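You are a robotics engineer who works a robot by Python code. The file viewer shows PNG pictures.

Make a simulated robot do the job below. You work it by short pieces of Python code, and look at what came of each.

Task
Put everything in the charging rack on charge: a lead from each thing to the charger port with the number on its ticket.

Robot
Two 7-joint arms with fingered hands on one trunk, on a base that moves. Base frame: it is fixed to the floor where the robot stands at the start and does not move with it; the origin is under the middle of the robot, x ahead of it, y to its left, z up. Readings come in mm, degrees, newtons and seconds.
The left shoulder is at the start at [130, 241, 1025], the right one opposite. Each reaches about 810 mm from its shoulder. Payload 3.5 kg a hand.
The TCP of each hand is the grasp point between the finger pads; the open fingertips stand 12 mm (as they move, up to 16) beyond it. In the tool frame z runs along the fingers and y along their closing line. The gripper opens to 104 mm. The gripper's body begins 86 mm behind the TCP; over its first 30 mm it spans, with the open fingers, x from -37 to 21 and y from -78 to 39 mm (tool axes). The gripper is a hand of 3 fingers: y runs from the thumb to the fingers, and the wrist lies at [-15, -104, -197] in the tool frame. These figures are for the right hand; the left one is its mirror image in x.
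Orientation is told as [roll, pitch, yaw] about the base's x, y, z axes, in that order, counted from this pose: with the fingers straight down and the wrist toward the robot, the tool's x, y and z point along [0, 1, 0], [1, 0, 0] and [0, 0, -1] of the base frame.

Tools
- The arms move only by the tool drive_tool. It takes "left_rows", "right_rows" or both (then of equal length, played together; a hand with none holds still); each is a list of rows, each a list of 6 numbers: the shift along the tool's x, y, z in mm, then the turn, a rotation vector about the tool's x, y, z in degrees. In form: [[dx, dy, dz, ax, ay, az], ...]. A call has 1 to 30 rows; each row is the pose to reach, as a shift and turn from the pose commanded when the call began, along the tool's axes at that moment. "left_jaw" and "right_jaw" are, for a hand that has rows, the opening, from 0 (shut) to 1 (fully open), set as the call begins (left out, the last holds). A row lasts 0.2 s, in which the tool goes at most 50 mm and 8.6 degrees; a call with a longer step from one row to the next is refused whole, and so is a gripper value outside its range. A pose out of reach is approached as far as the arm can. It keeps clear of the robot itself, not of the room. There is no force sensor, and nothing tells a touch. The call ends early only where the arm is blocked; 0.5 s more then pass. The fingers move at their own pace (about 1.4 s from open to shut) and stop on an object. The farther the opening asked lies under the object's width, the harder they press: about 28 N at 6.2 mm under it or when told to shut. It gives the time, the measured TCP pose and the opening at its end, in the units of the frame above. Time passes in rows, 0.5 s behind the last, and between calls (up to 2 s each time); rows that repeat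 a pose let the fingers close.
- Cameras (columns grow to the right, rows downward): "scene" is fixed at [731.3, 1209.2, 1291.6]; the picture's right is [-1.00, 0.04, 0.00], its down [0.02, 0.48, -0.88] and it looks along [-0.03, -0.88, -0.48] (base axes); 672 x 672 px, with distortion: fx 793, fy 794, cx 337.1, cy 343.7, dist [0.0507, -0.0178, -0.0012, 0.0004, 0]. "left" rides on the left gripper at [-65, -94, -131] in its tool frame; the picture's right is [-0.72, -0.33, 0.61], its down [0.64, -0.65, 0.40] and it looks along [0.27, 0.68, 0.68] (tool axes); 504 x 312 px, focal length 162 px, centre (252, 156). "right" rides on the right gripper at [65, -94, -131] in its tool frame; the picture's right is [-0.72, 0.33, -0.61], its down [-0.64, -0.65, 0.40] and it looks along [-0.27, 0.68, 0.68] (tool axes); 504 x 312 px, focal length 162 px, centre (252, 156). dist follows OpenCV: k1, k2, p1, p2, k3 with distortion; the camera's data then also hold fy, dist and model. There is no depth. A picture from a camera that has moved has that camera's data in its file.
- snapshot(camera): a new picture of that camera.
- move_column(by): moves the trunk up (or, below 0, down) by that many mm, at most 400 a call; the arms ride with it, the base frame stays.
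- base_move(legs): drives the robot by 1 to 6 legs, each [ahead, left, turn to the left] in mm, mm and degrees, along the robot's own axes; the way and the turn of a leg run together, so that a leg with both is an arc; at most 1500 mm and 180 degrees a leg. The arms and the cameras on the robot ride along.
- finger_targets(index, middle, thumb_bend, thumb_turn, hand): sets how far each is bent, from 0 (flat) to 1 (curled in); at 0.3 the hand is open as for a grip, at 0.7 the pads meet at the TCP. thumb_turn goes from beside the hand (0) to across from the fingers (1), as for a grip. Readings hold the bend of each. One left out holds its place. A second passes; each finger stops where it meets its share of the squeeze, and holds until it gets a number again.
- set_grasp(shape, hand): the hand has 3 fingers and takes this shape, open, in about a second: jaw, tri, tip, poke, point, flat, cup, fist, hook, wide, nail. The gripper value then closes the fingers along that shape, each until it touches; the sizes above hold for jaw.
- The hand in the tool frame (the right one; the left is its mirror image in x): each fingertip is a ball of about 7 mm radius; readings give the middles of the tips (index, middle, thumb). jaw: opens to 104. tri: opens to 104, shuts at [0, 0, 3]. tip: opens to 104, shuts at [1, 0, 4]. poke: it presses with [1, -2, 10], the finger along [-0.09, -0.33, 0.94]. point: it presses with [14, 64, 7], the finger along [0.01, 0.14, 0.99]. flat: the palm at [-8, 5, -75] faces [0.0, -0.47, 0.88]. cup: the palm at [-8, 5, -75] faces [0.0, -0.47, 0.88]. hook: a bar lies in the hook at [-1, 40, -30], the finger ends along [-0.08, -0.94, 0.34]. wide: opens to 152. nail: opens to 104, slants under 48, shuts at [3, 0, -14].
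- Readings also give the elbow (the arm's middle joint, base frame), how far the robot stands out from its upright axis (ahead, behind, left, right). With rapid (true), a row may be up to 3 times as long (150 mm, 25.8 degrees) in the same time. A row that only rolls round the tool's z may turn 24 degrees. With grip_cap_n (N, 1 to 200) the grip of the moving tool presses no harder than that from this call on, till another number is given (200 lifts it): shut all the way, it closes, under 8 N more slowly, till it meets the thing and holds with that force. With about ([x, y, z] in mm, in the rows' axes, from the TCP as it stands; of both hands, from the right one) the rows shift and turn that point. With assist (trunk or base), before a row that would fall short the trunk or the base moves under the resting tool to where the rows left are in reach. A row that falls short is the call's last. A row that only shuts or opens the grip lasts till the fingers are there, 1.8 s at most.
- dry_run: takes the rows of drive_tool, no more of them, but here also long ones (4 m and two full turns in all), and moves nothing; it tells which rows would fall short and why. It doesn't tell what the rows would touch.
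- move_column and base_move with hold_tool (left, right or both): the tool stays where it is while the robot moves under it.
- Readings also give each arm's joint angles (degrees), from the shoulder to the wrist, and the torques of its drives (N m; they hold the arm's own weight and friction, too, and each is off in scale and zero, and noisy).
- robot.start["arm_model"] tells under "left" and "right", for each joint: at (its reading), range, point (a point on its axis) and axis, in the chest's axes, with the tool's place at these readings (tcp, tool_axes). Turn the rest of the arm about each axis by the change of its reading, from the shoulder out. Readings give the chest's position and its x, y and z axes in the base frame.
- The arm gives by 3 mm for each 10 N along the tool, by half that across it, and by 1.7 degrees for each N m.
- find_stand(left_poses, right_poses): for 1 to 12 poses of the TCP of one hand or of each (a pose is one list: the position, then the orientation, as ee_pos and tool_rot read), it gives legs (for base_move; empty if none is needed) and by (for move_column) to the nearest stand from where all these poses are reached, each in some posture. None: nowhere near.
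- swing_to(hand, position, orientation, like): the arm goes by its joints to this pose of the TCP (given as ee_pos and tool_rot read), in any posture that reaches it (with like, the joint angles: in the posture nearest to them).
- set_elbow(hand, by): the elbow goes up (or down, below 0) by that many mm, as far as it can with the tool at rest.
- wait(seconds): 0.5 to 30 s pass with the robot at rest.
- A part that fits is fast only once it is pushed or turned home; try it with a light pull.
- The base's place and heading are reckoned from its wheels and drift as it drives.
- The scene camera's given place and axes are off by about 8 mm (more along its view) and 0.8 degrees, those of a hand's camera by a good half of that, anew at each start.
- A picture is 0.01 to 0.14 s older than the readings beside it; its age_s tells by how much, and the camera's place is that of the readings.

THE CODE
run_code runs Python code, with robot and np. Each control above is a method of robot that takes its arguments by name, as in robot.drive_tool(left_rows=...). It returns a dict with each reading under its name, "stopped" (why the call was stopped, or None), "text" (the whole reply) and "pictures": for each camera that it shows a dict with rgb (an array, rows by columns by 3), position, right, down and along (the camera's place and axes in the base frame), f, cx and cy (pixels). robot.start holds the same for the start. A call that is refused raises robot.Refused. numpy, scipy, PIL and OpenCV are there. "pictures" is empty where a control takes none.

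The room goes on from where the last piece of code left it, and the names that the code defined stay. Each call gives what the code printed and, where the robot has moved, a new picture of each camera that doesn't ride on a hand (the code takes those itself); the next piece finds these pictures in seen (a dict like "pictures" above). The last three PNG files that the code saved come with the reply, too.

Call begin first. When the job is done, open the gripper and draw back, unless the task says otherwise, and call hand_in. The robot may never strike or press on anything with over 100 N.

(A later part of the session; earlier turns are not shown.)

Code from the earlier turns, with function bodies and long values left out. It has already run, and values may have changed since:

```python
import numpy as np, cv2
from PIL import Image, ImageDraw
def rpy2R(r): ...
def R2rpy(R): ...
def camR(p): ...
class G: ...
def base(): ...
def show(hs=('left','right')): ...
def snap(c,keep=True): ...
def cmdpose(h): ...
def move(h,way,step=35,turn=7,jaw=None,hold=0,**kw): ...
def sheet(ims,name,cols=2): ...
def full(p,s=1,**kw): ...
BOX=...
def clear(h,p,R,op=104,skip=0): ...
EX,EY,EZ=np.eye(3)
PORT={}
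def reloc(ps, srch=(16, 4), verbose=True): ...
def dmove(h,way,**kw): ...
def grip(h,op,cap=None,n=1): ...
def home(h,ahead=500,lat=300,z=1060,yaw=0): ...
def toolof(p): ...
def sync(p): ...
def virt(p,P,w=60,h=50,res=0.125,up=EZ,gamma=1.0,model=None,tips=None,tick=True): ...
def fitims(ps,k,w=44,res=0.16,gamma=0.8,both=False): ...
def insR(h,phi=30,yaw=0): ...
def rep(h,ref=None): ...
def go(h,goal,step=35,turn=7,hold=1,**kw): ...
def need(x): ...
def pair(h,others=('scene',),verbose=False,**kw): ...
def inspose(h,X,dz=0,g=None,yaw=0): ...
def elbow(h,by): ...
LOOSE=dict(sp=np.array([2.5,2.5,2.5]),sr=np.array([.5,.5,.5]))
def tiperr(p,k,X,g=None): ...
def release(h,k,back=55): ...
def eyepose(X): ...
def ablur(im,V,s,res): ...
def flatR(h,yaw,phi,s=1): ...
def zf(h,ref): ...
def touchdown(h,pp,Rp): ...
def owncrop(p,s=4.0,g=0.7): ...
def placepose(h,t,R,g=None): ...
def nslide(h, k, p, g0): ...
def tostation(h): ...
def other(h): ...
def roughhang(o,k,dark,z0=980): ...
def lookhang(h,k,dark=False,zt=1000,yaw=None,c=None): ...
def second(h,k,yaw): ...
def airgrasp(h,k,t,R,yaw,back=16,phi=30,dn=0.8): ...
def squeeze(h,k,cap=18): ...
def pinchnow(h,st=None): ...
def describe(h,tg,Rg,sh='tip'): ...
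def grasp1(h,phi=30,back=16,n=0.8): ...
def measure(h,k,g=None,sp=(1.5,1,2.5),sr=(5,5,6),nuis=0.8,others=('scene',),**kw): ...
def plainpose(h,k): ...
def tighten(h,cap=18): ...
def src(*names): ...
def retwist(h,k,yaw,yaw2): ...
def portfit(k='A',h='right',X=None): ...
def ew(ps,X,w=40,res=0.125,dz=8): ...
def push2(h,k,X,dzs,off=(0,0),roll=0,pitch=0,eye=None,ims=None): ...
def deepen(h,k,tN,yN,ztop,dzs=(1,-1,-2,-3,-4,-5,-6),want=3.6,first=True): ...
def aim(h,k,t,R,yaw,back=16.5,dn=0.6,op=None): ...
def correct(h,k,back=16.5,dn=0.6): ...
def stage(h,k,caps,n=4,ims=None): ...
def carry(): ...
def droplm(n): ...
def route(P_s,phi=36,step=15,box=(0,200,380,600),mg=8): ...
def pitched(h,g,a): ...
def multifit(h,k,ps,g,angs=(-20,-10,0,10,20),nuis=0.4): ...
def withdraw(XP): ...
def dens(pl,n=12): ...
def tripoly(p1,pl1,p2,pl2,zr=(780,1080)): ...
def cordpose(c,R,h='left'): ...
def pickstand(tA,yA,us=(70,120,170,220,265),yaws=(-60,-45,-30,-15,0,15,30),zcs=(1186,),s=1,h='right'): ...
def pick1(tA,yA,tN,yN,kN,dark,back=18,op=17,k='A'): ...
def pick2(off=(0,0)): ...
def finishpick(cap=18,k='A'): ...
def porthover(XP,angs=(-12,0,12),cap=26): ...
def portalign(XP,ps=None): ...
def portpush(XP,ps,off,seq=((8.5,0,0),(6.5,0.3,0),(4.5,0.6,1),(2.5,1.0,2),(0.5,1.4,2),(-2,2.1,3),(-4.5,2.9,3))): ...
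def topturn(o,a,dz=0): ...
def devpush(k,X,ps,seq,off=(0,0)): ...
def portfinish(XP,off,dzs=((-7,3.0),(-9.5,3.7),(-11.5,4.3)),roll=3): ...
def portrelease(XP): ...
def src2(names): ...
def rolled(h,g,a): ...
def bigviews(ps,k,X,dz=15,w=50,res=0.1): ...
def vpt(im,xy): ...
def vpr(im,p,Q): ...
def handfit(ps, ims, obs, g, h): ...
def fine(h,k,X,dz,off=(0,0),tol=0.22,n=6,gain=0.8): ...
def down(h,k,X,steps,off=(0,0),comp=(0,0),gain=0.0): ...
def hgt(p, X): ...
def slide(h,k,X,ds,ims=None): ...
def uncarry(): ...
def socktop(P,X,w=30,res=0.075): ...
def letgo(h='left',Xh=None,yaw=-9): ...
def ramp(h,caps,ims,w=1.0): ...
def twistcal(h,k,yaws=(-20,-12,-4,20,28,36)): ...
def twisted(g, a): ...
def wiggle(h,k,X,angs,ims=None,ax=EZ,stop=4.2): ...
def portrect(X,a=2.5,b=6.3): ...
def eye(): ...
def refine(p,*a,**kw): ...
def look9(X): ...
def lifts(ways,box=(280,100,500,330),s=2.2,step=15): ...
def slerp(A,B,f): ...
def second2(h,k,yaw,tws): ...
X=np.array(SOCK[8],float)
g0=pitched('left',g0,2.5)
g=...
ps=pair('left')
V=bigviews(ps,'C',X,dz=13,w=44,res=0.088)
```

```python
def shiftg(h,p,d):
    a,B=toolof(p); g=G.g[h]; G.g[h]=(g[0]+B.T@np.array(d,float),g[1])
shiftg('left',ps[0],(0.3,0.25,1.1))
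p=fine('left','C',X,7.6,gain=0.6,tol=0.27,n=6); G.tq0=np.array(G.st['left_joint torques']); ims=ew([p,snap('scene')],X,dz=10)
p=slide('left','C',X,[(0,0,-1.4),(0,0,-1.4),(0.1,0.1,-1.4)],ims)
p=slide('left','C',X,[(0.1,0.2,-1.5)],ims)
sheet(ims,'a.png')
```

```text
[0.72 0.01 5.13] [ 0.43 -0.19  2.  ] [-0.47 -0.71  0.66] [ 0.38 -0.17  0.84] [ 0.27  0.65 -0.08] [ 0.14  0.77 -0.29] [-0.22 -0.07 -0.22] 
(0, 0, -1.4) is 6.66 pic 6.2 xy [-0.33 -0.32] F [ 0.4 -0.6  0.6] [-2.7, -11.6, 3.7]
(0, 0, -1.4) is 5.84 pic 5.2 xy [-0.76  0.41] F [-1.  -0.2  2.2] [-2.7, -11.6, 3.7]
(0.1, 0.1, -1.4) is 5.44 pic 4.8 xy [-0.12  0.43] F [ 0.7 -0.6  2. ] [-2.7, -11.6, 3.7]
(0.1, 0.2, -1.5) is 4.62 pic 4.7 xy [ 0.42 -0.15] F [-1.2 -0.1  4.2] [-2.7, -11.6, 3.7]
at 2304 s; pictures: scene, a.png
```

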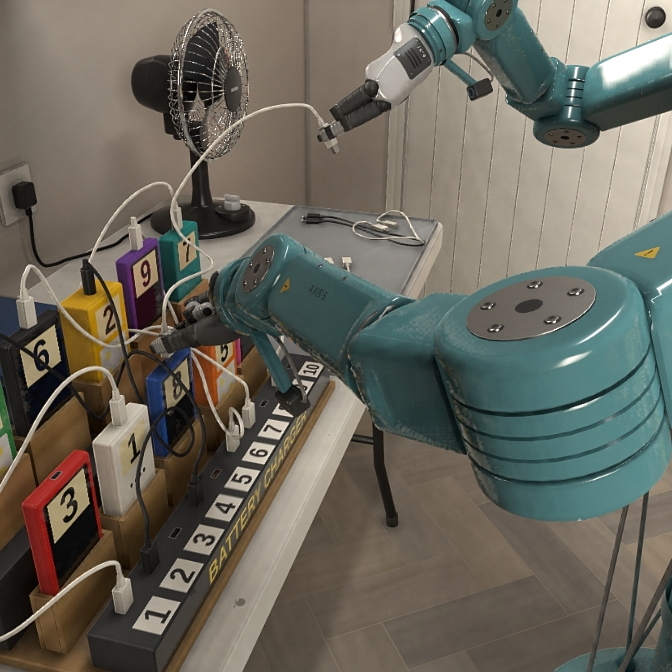

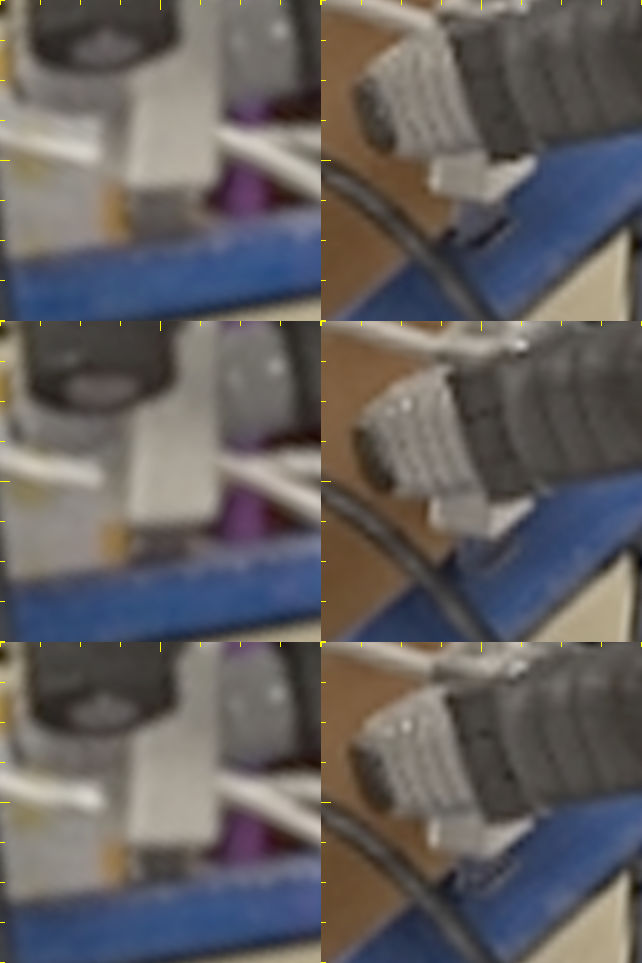

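```python
ims=[]; p=wiggle('left','C',X,[4,8,-4,0],ims,stop=3.9); sheet(ims,'a.png')
```

```text
4 is 4.42 pic 4.7 xy [ 0.03 -0.58] rot [0.4 0.3 3.8] F [ 0.3 -0.7  3. ] [-1.0, -12.6, 3.4]
8 is 4.27 pic 4.5 xy [-0.43 -0.46] rot [ 0.3 -0.1  7.8] F [ 2.5 -1.5  2.1] [-1.0, -12.6, 3.4]
-4 is 4.04 pic 4.1 xy [-0.29 -0.05] rot [ 0.4  0.  -3.7] F [-2.1 -0.3  3.2] [-2.4, -12.0, 4.3]
0 is 4.01 pic 3.9 xy [-0.64 -0.01] rot [ 0.4  0.1 -0.4] F [-0.  -0.9  2.3] [-2.4, -12.0, 4.3]
at 2307 s; pictures: scene, a.png
```

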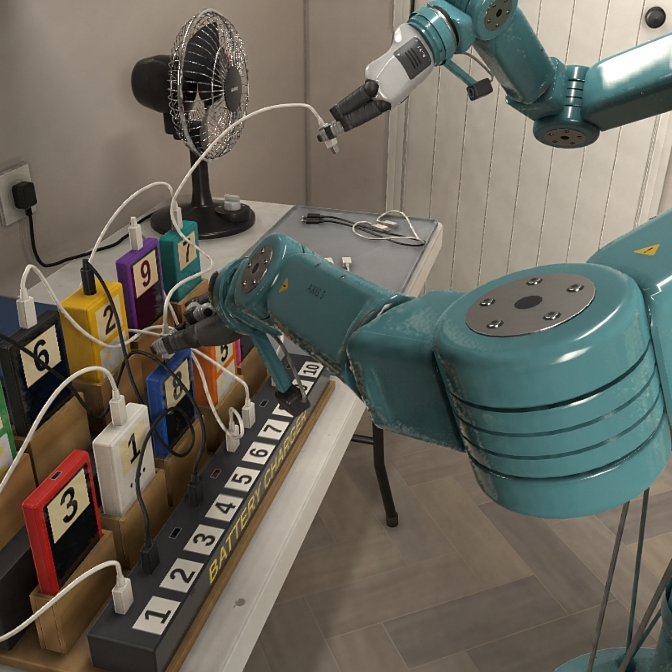

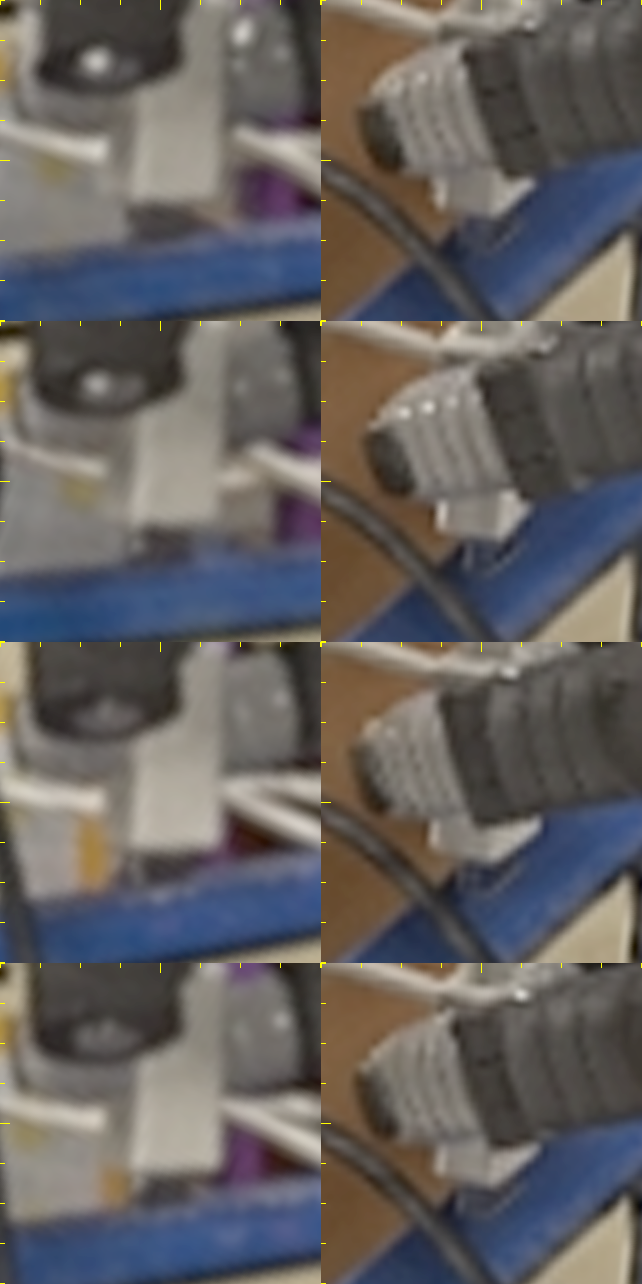

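```python
ims=[]; p=wiggle('left','C',X,[-3],ax=EX,stop=0)
p=slide('left','C',X,[(0.3,0.3,-1.5),(0.2,0.3,-1.5)],ims); grip('left',0,cap=21,n=3)
p=slide('left','C',X,[(0.2,0.4,-1.5),(0.1,0.4,-1.5)],ims)
sheet(ims,'a.png')
```

```text
-3 is 4.02 pic 4.1 xy [-0.47 -0.26] rot [-2.6  0.1 -0.1] F [ 1.1 -1.6  1.6] [-2.4, -12.0, 4.3]
(0.3, 0.3, -1.5) is 3.58 pic 4.1 xy [0.44 0.04] F [-0.  -1.4  4.3] [-2.4, -12.0, 4.3]
(0.2, 0.3, -1.5) is 2.88 pic 3.4 xy [0.2  0.04] F [ 1.5 -1.7  5.3] [-2.4, -12.0, 4.3]
(0.2, 0.4, -1.5) is 1.76 pic 3.0 xy [0.88 1.16] F [ 2.  -1.3  5.5] [-2.4, -12.0, 4.3]
(0.1, 0.4, -1.5) is 1.12 pic 2.9 xy [0.41 0.92] F [ 0.5 -1.1  7.4] [-1.2, -12.2, 4.2]
at 2313 s; pictures: scene, a.png
```

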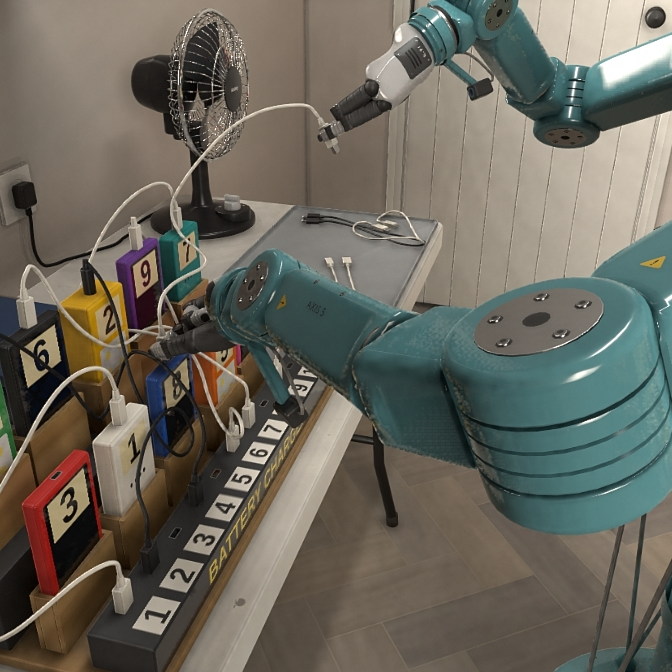

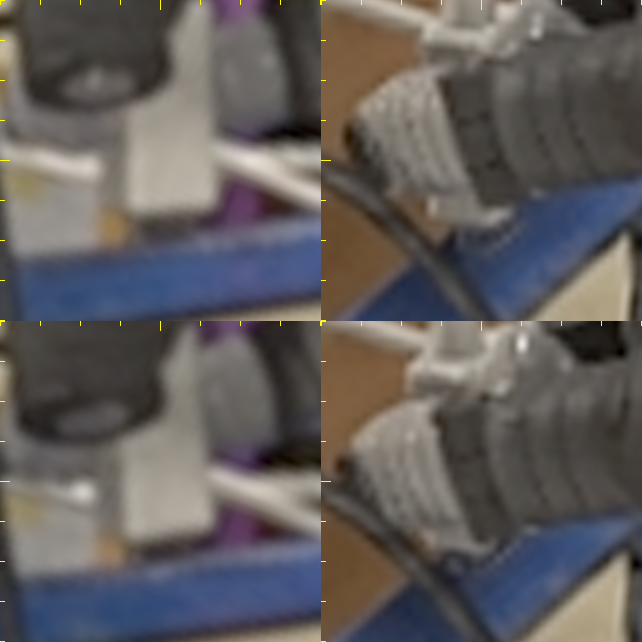

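```python
ims=[]
p=slide('left','C',X,[(-1.2,-0.8,-1.0),(-0.3,0,-1.5)],ims)
if hgt(p,X)>1.6: p=slide('left','C',X,[(0,0.2,-1.5),(0,0.2,-1.5)],ims)
sheet(ims,'a.png')
```

```text
(-1.2, -0.8, -1.0) is -1.92 pic 1.1 xy [-0.53  0.23] F [-0.8 -0.1  5.7] [-1.2, -12.2, 4.2]
(-0.3, 0, -1.5) is -2.19 pic 1.1 xy [-0.41 -0.01] F [ 0.5 -0.5  5.8] [-1.2, -12.2, 4.2]
at 2315 s; pictures: scene, a.png
```

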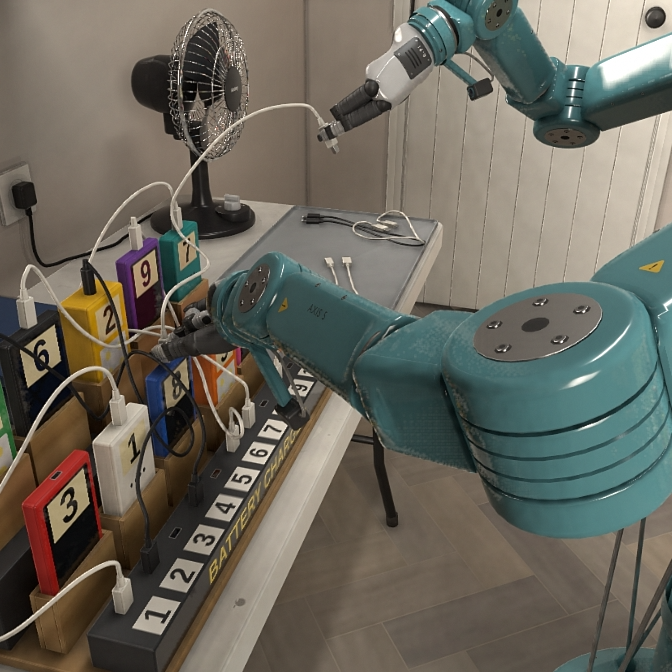

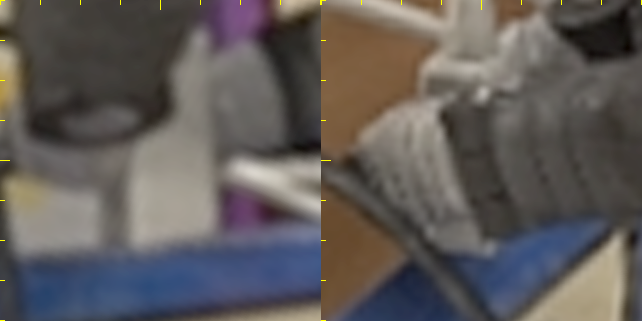

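```python
ims=[]
p=slide('left','C',X,[(0.1,0.4,-2.5),(0.1,0.3,-2.0)],ims)
p=slide('left','C',X,[(-0.3,-0.8,5),(-0.2,-0.6,4),(0,-0.3,3),(0,0,2.0)],ims)
p=slide('left','C',X,[(0,0.2,-3),(0.1,0.3,-3),(0.3,0.7,-4),(-0.3,-0.6,4)])
pb=release('left','C'); S=snap('scene'); ims+=ew([pb,S],X,dz=10)
sheet(ims,'a.png')
```

```text
(0.1, 0.4, -2.5) is -3.30 pic 1.1 xy [-0.89 -0.3 ] F [-0.7 -1.1  7.8] [0.2, -11.7, 4.5]
(0.1, 0.3, -2.0) is -3.60 pic 1.1 xy [-1.35 -0.1 ] F [ 1.8 -2.4  9.2] [0.2, -11.7, 4.5]
(-0.3, -0.8, 5) is -2.52 pic 1.1 xy [-1.65  0.05] F [ 1.5 -1.8  4.7] [-0.1, -12.3, 4.1]
(-0.2, -0.6, 4) is -1.69 pic 1.1 xy [-2.05  0.17] F [ 1.4 -1.3  0.7] [-0.8, -12.4, 4.3]
(0, -0.3, 3) is 0.50 pic 1.1 xy [-1.56 -0.03] F [ 2.8 -1.5 -3.3] [-2.5, -11.8, 3.9]
(0, 0, 2.0) is 2.54 pic 3.3 xy [-1.15 -0.33] F [ 3.1 -1.7 -3.2] [-2.5, -11.8, 3.9]
(0, 0.2, -3) is -0.47 pic 1.1 xy [-1.21 -0.23] F [-0.4 -0.2 -1.6] [-0.5, -12.4, 4.1]
(0.1, 0.3, -3) is -2.04 pic 1.1 xy [-1.8  -0.58] F [ 0.8 -0.7 -0.4] [0.3, -11.8, 3.4]
(0.3, 0.7, -4) is -3.06 pic 1.1 xy [-1.11 -0.58] F [ 0.6 -1.2  5.2] [1.2, -12.5, 4.4]
(-0.3, -0.6, 4) is -2.47 pic 1.1 xy [-1.35 -0.24] F [ 0.6 -1.7  1.9] [-0.2, -12.3, 4.4]
at 2331 s; pictures: scene, a.png
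```

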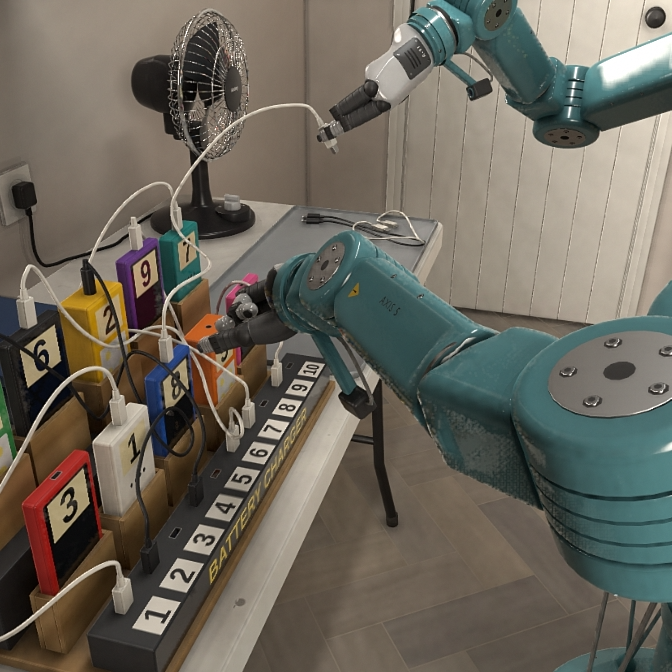

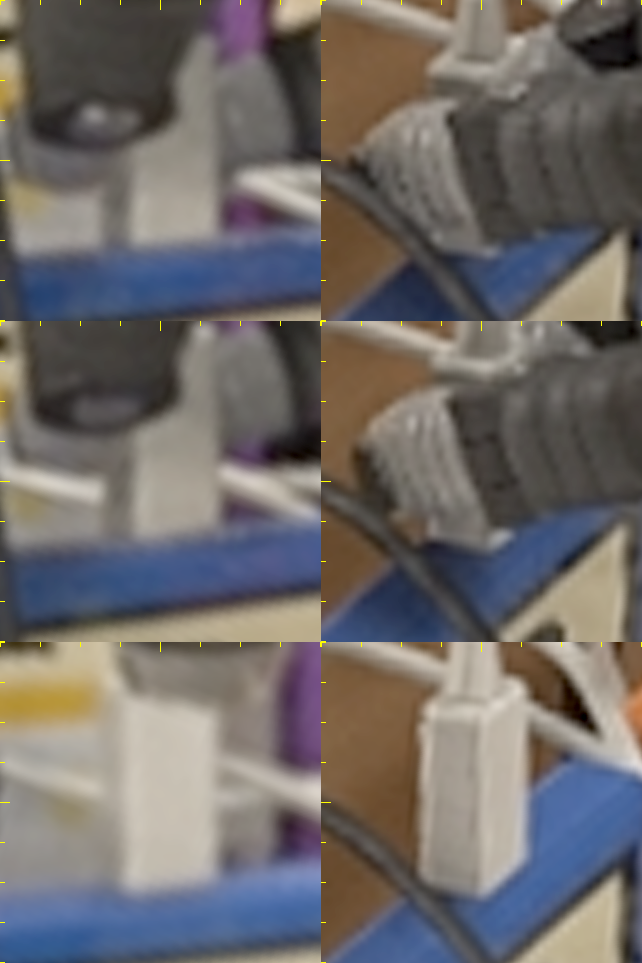

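```python
droplm(8); BOX['plug8']=((660,745,895),(690,780,965))
c,Rc=cmdpose('left'); need(move('left',(c+[-70,20,50],Rc),step=20)); grip('left',8,cap=200,n=2)
need(go('left',home('left',z=1180,ahead=430,lat=340)))
XP=np.array(PORT[8],float); print(XP, base())
reloc([snap('left'),snap('right')])
route([(640,520,1130),(700,570,1110),(712,600,1060)],phi=36,box=(40,100,420,480))
```

```text
[621.4  647.98 788.65] [ 50.31 594.67  -0.12]
left dx [-0.51 -1.29 -1.    0.    0.05  0.12] lm 10/11 med 0.07
right dx [-0.12  0.33  0.15  0.08 -0.04 -0.14] lm 10/10 med 0.06
right [ 712.3  600.1 1061.4] rpy [-54.   -0.2  90.3] open 10.7 q [72, 14, -49, 86, 46, -57, -54]
base [ 50.  594.1  -0.1] chest [  99.  594. 1188.] t 2344.8
at 2345 s; pictures: scene, a.png
```

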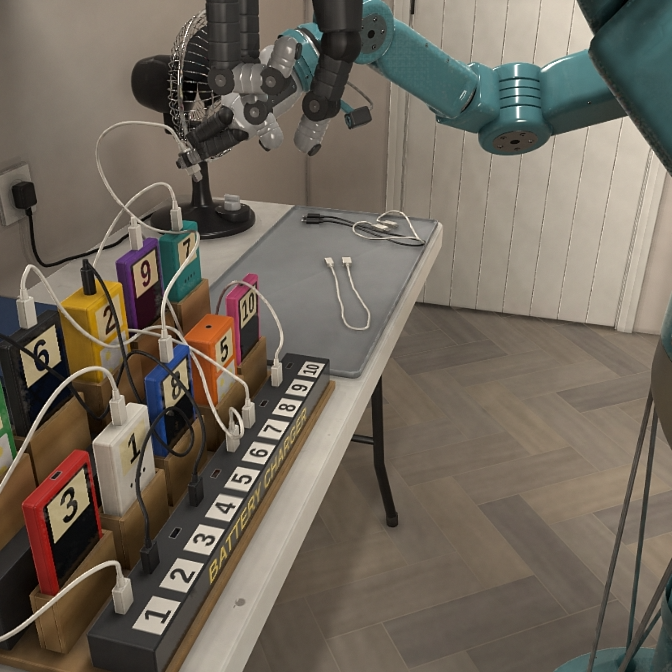

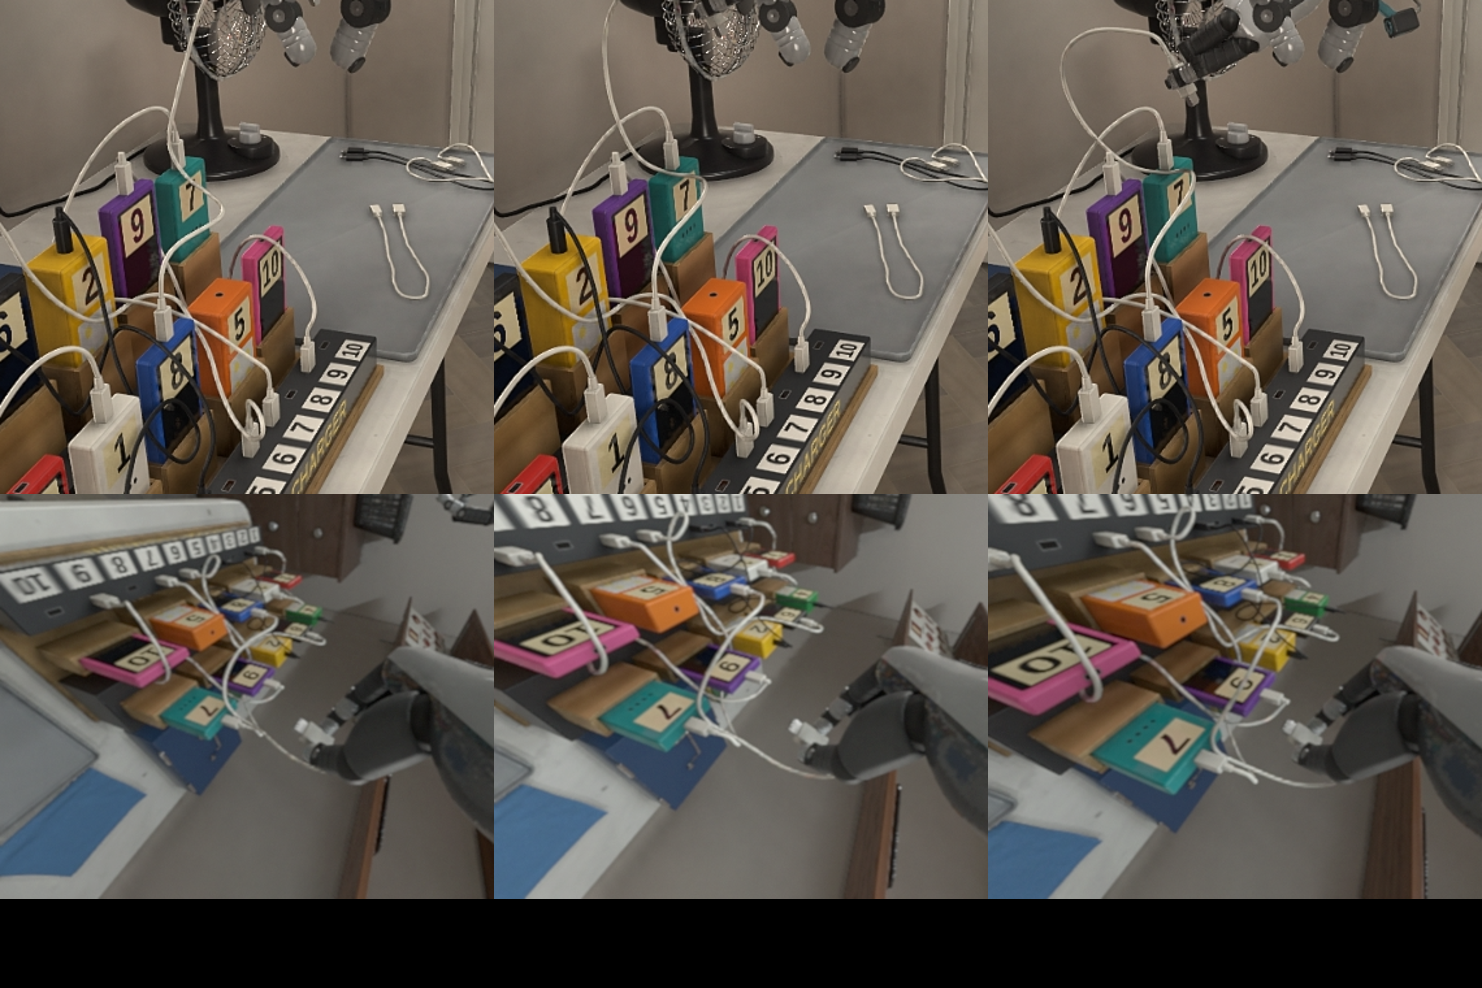

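```python
route([(590,590,1070),(590,600,1000),(595,610,945)],phi=36,box=(40,100,420,480))
```

```text
right [595.5 611.  944.9] rpy [-54.   -0.1  90.3] open 10.7 q [51, 21, -57, 111, 23, -56, -38]
base [ 50.  594.1  -0.1] chest [  99.  595. 1188.] t 2349.9
at 2350 s; pictures: scene, a.png
```

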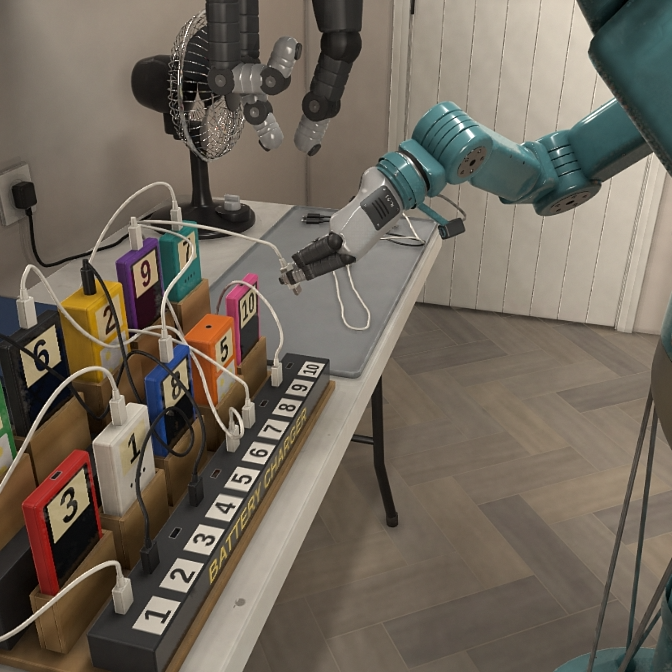

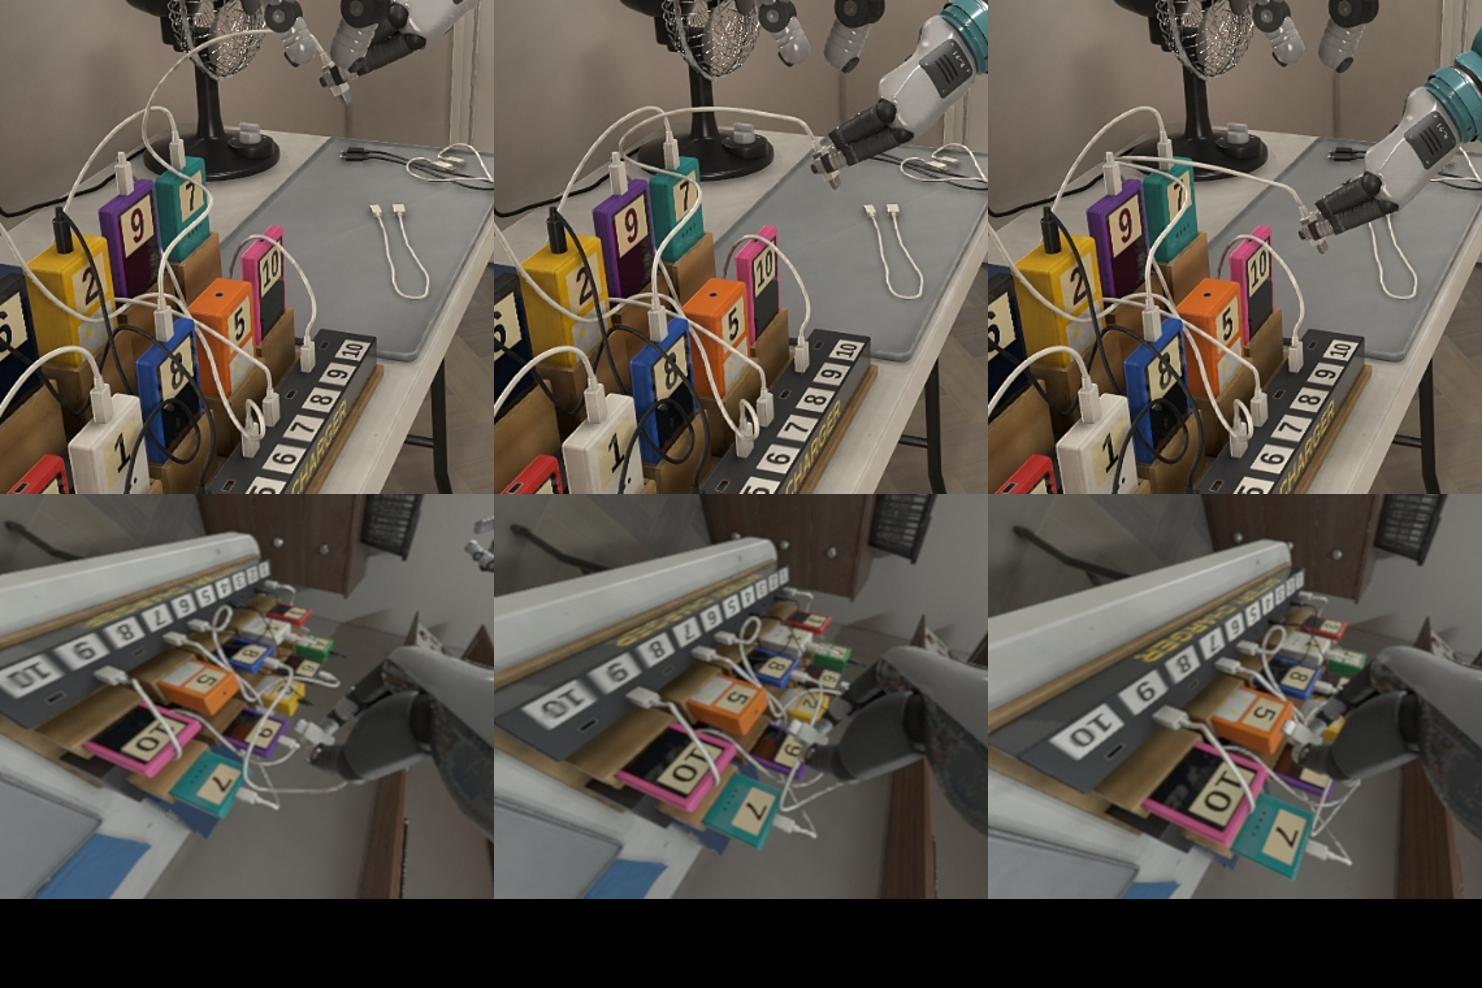

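```python
route([(500,560,960),(440,540,930),(450,560,870)],phi=36,box=(60,130,500,500))
```

```text
DRY right hand would fall short: row 1 (row 1: joint 4 at its end (1 is at the shoulder); short by 18.0 mm and 0.0 degrees; the last pose is in reach with the trunk moved by 50.0 mm; with assist the robot looks for a place from which the rows are in reach)
right [500.  560.9 960.8] rpy [-54.   -0.2  90.3] open 10.7 q [42, 33, -55, 137, 19, -66, -31]
base [ 50.  594.2  -0.1] chest [ 100.  595. 1188.] t 2352.0
at 2352 s; pictures: scene, a.png
```

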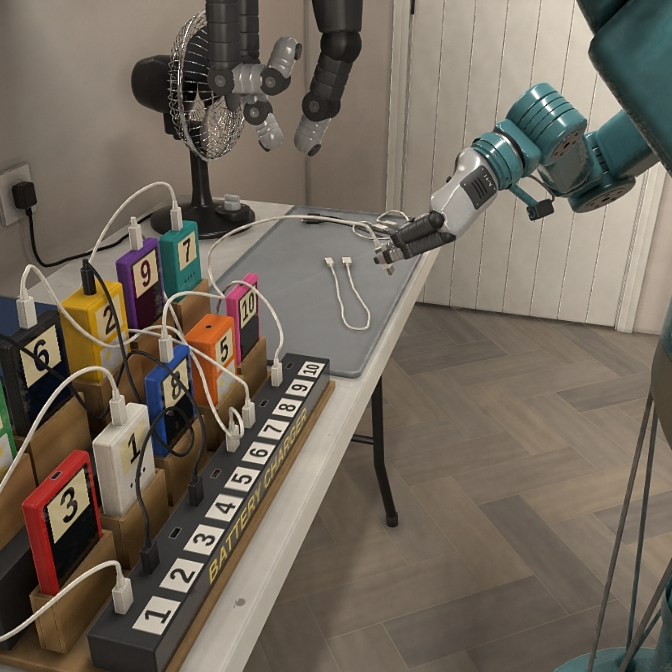

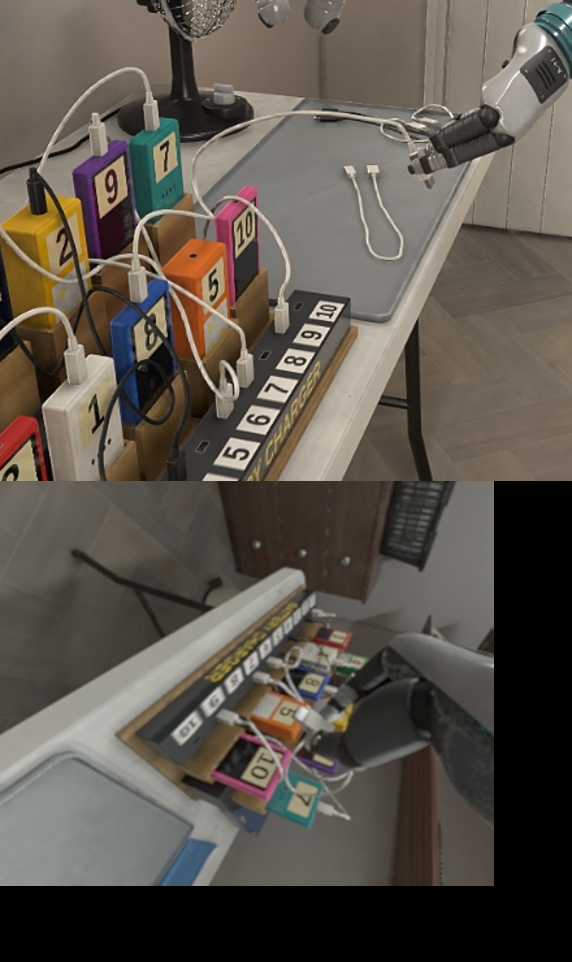

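```python
need(go('left',((500,790,1060),rpy2R([0,0,0])),margin=25,hold=2))
Lp=snap('left'); refine(Lp,**LOOSE); S=snap('scene')
sheet([virt(Lp,(670,650,920),330,260,0.55),virt(S,(670,650,920),330,260,0.55)],'a.png'); full(Lp,2).save('b.png'); print(Lp['position'].round(),Lp['nlm'])
```

```text
[ 399.  728. 1194.] 11
at 2355 s; pictures: scene, a.png, b.png
```

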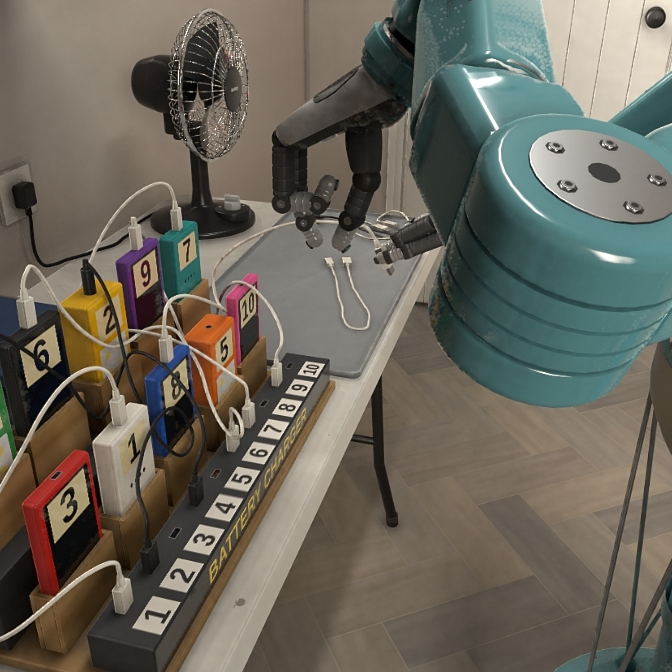

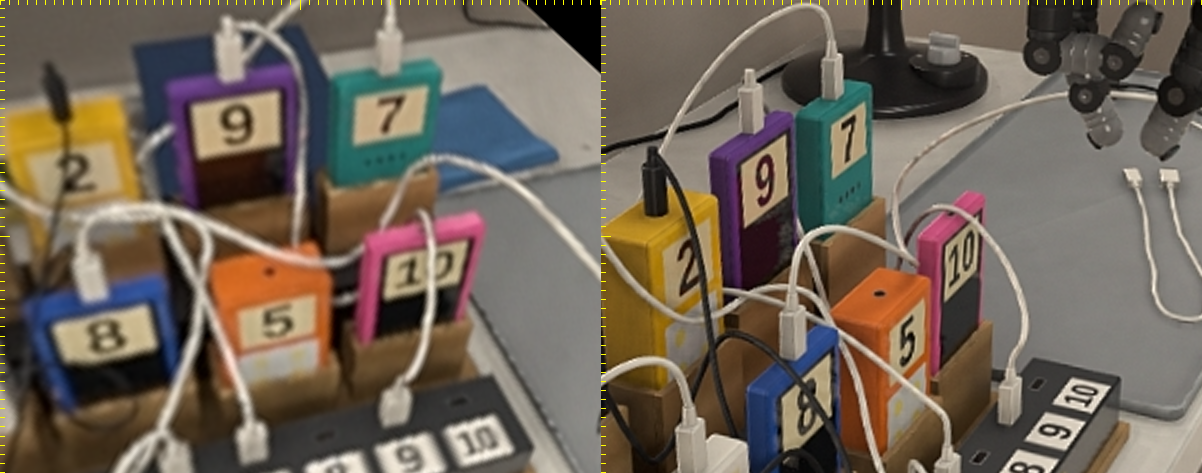

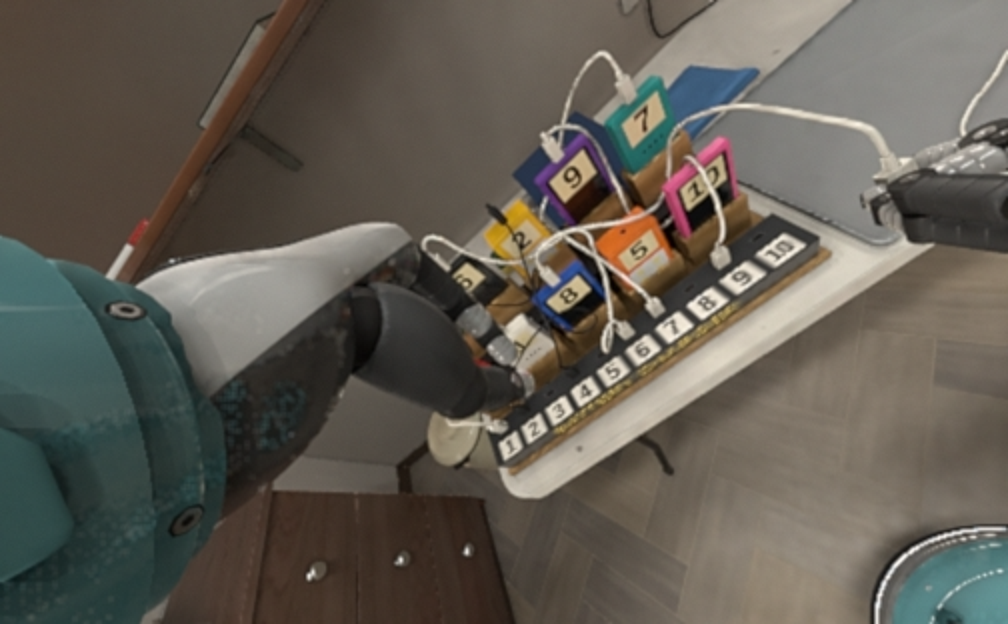

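```python
need(go('left',((480,860,1080),rpy2R([0,0,0])),margin=25))
def route2(Ps,phi=36,C=(670,660,900),w=330,h=260,res=0.55,step=12,mg=8):
    ims=[]
    for p_ in Ps:
        if not dmove('right',(np.array(p_,float),insR('right',phi,0)),step=step,hold=2,margin=mg): break
        L_=snap('left'); refine(L_,**LOOSE); ims+=[virt(L_,C,w,h,res),virt(snap('scene'),C,w,h,res)]
    W_,H_=ims[0].size; o=Image.new('RGB',(2*W_,H_*len(ims)//2))
    for i,im in enumerate(ims): o.paste(im,((i%2)*W_,(i//2)*H_))
    o.save('a.png'); show(('right',)) if False else rep('right')
route2([(560,590,930),(600,625,905)])
```

```text
NOT CLEAR (-1, 'port9', 1)
right  op 10.7 [0.1, 13.0, 3.3] [0.7, -13.3, 3.1]
at 2360 s; pictures: scene, a.png
```

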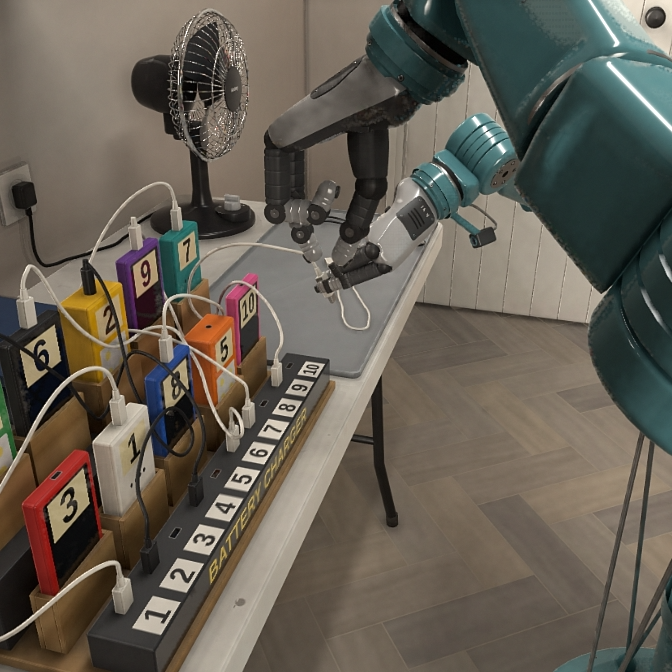

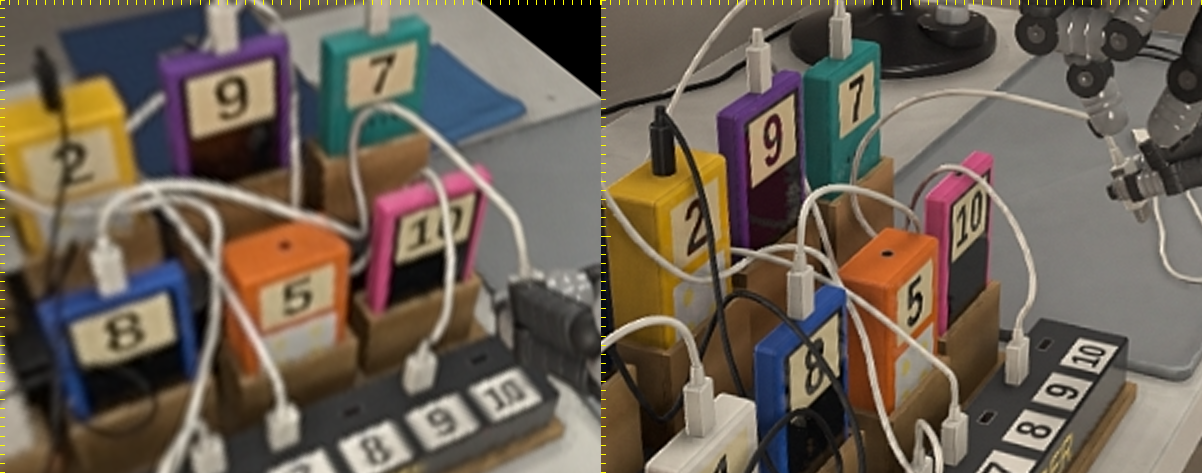

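```python
BOX['port9']=((612,590,780),(630,614,850)); BOX['port7']=((612,683,780),(630,706,850))
route2([(565,640,925),(605,642,900),(612,645,865)],mg=4)
```

```text
right  op 11.7 [0.1, 13.0, 3.3] [0.8, -13.3, 2.8]
at 2364 s; pictures: scene, a.png
```

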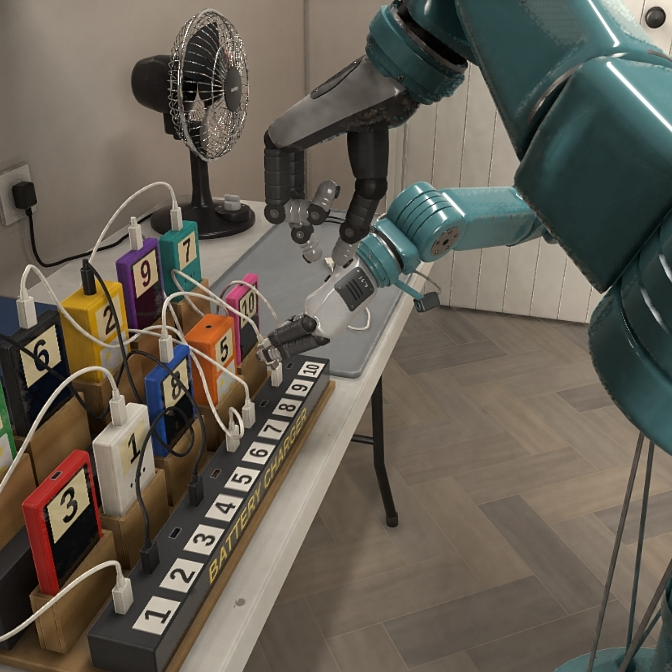

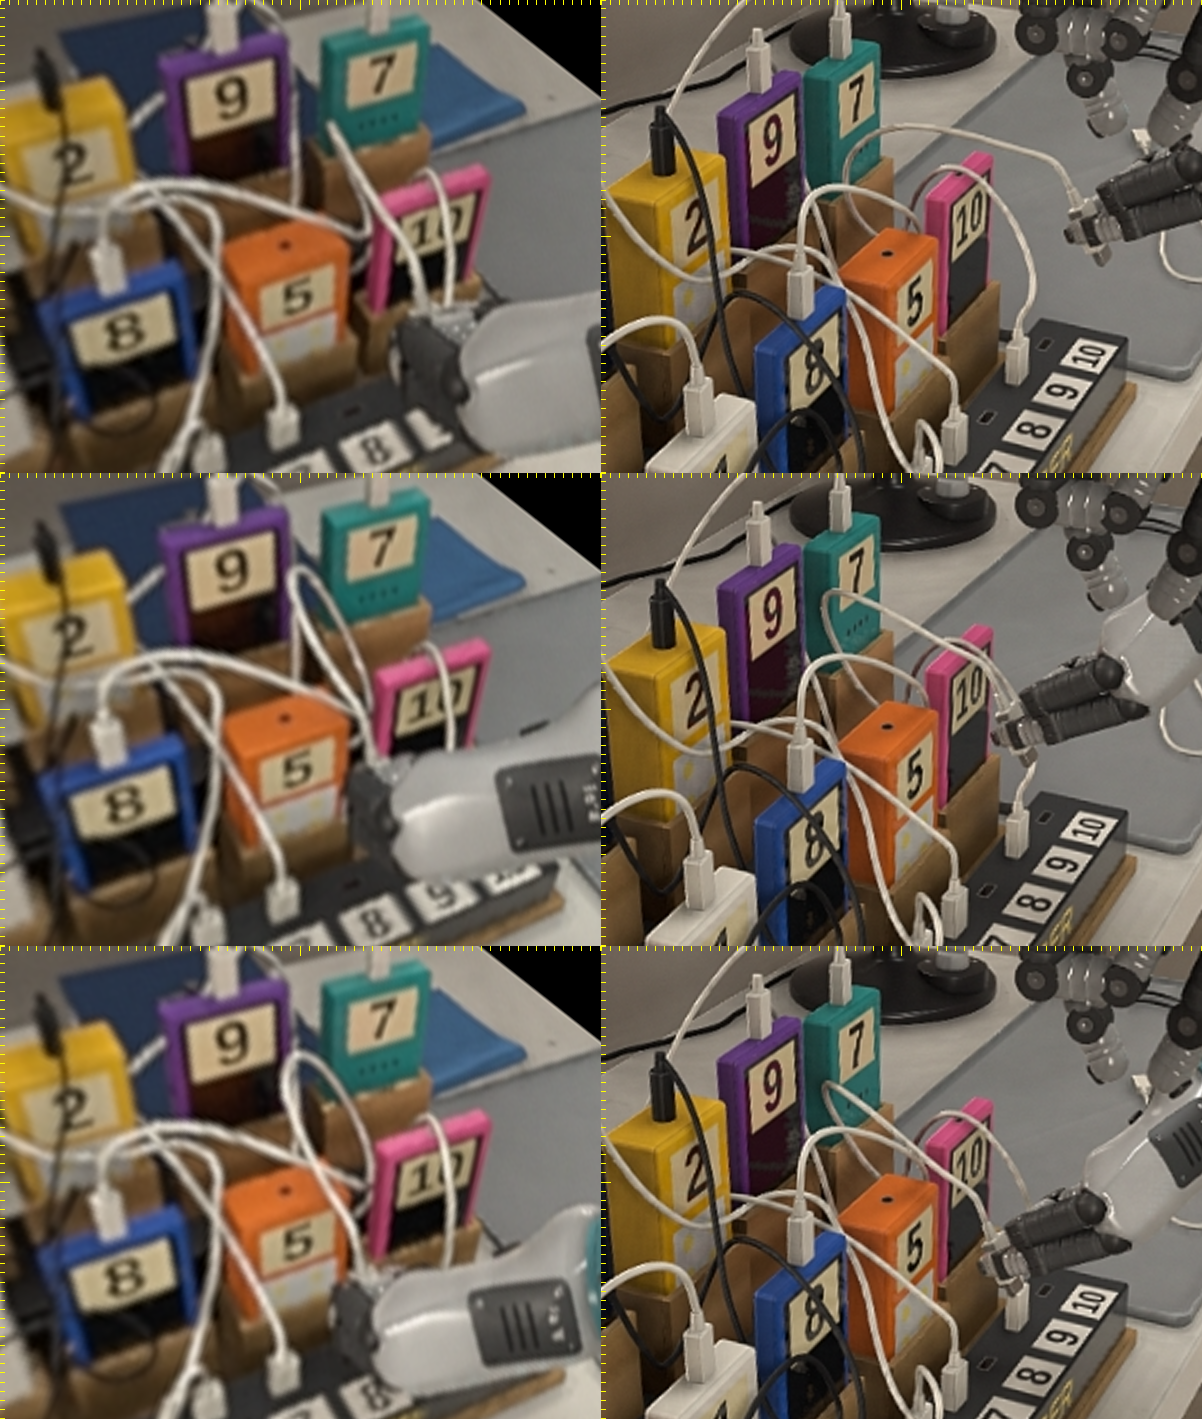

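```python
pe,Re=eyepose(XP); need(go('left',(pe+[-20,190,110],Re),margin=20))
need(move('right',inspose('right',XP,42),step=10,hold=1))
ps=porthover(XP,angs=(0,9,18)); sheet(G.ims,'a.png'); rep('right'); print(ps[1]['position'].round())
```

```text
right  op 12.0 [-0.4, 12.1, 3.2] [0.8, -12.7, 2.7]
[9.3, 8.3, 8.4]
right pinch(back,w,n) [13.9  1.   1.9] rot(tw,pitch,yaw) [ -0.1 -17.9   1.7] tip [21.1  0.4 10.7]
err [-5.7  5.2 20.2] [ 1.2 14.9 -1.1] 8 0
right  op 11.9 [-0.4, 12.1, 3.2] [0.8, -12.7, 2.7]
[524. 818. 843.]
at 2376 s; pictures: scene, a.png
```

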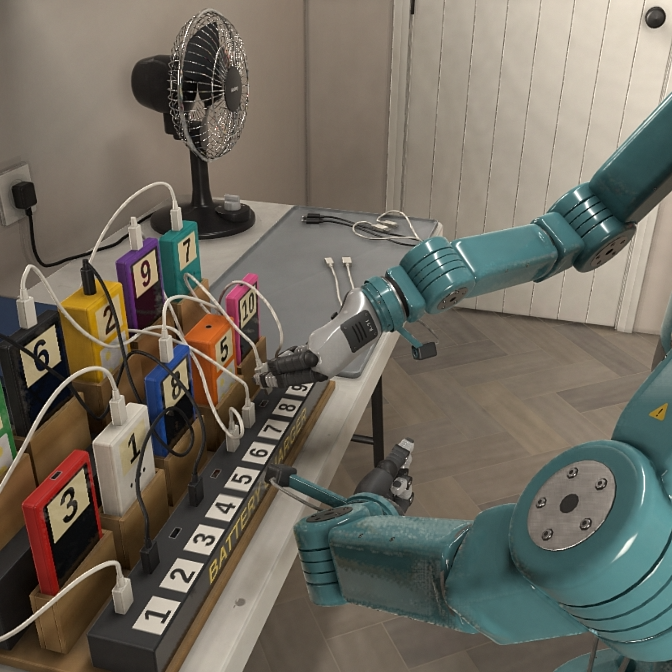

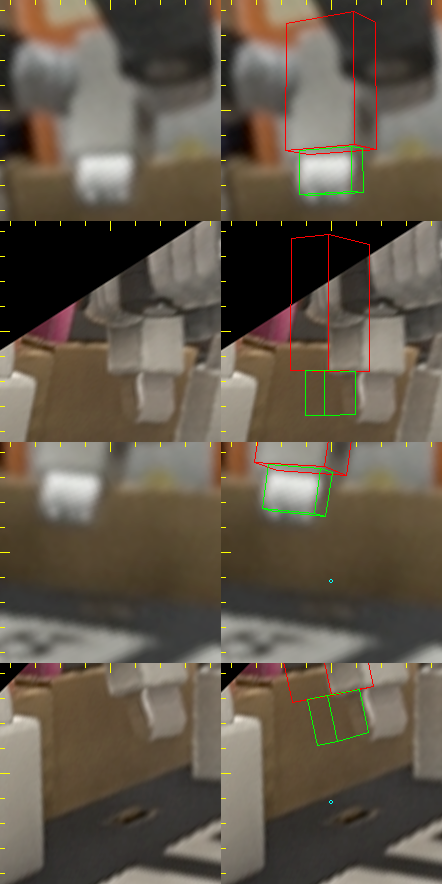

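```python
LOOSE['srch']=(13,8,4,2.5)
Lp=snap('left'); refine(Lp,verbose=True,**LOOSE); print(Lp.get('lms'))
if Lp['nlm']<3:
    need(dmove('left',(pe+[-8,14,14],Re),step=10,hold=2,margin=8)); Lp=snap('left'); refine(Lp,verbose=True,**LOOSE); print(Lp.get('lms'))
G.eyefix=(Lp['position'].copy(),camR(Lp).copy()); G.useeye=True
ps=pair('right',('left',),**LOOSE); g=G.g['right']; g=(g[0]+g[1][:,0]*1.0,g[1]); multifit('right','A',ps,g,angs=(-6,0,6)); print('err',*[x.round(1) for x in tiperr(ps[0],'A',XP)],ps[0].get('nlm'),ps[1].get('nlm'))
sheet(fitims(ps,'A',both=True,res=0.125)+[virt(Lp,XP+[0,0,5],44,44,0.125,gamma=0.6,tips=portrect(XP))],'a.png')
w=inspose('right',XP,0); print(R2rpy(w[1]).round(),clear('right',*w,10,skip=3))
```

```text
left no landmarks
None
left dx [ 3.23  2.04 -1.16  0.03  0.19  0.18] lm 5/5 med 0.11
{'L8': 0.11, 'L9': 0.07, 'L10': 0.12, 'F_712': 0.08, 'F_692': 0.13}
[8.4, 7.8, 7.0]
right pinch(back,w,n) [15.8 -0.2  0.5] rot(tw,pitch,yaw) [  0.7 -21.3   0.6] tip [23.4 -0.4  8.4]
err [-8.9  4.6 19.3] [ 2.3 18.3 -1.8] 9 5
[-81.  -0.  91.] (3, 'port7', 4)
at 2377 s; pictures: scene, a.png
```

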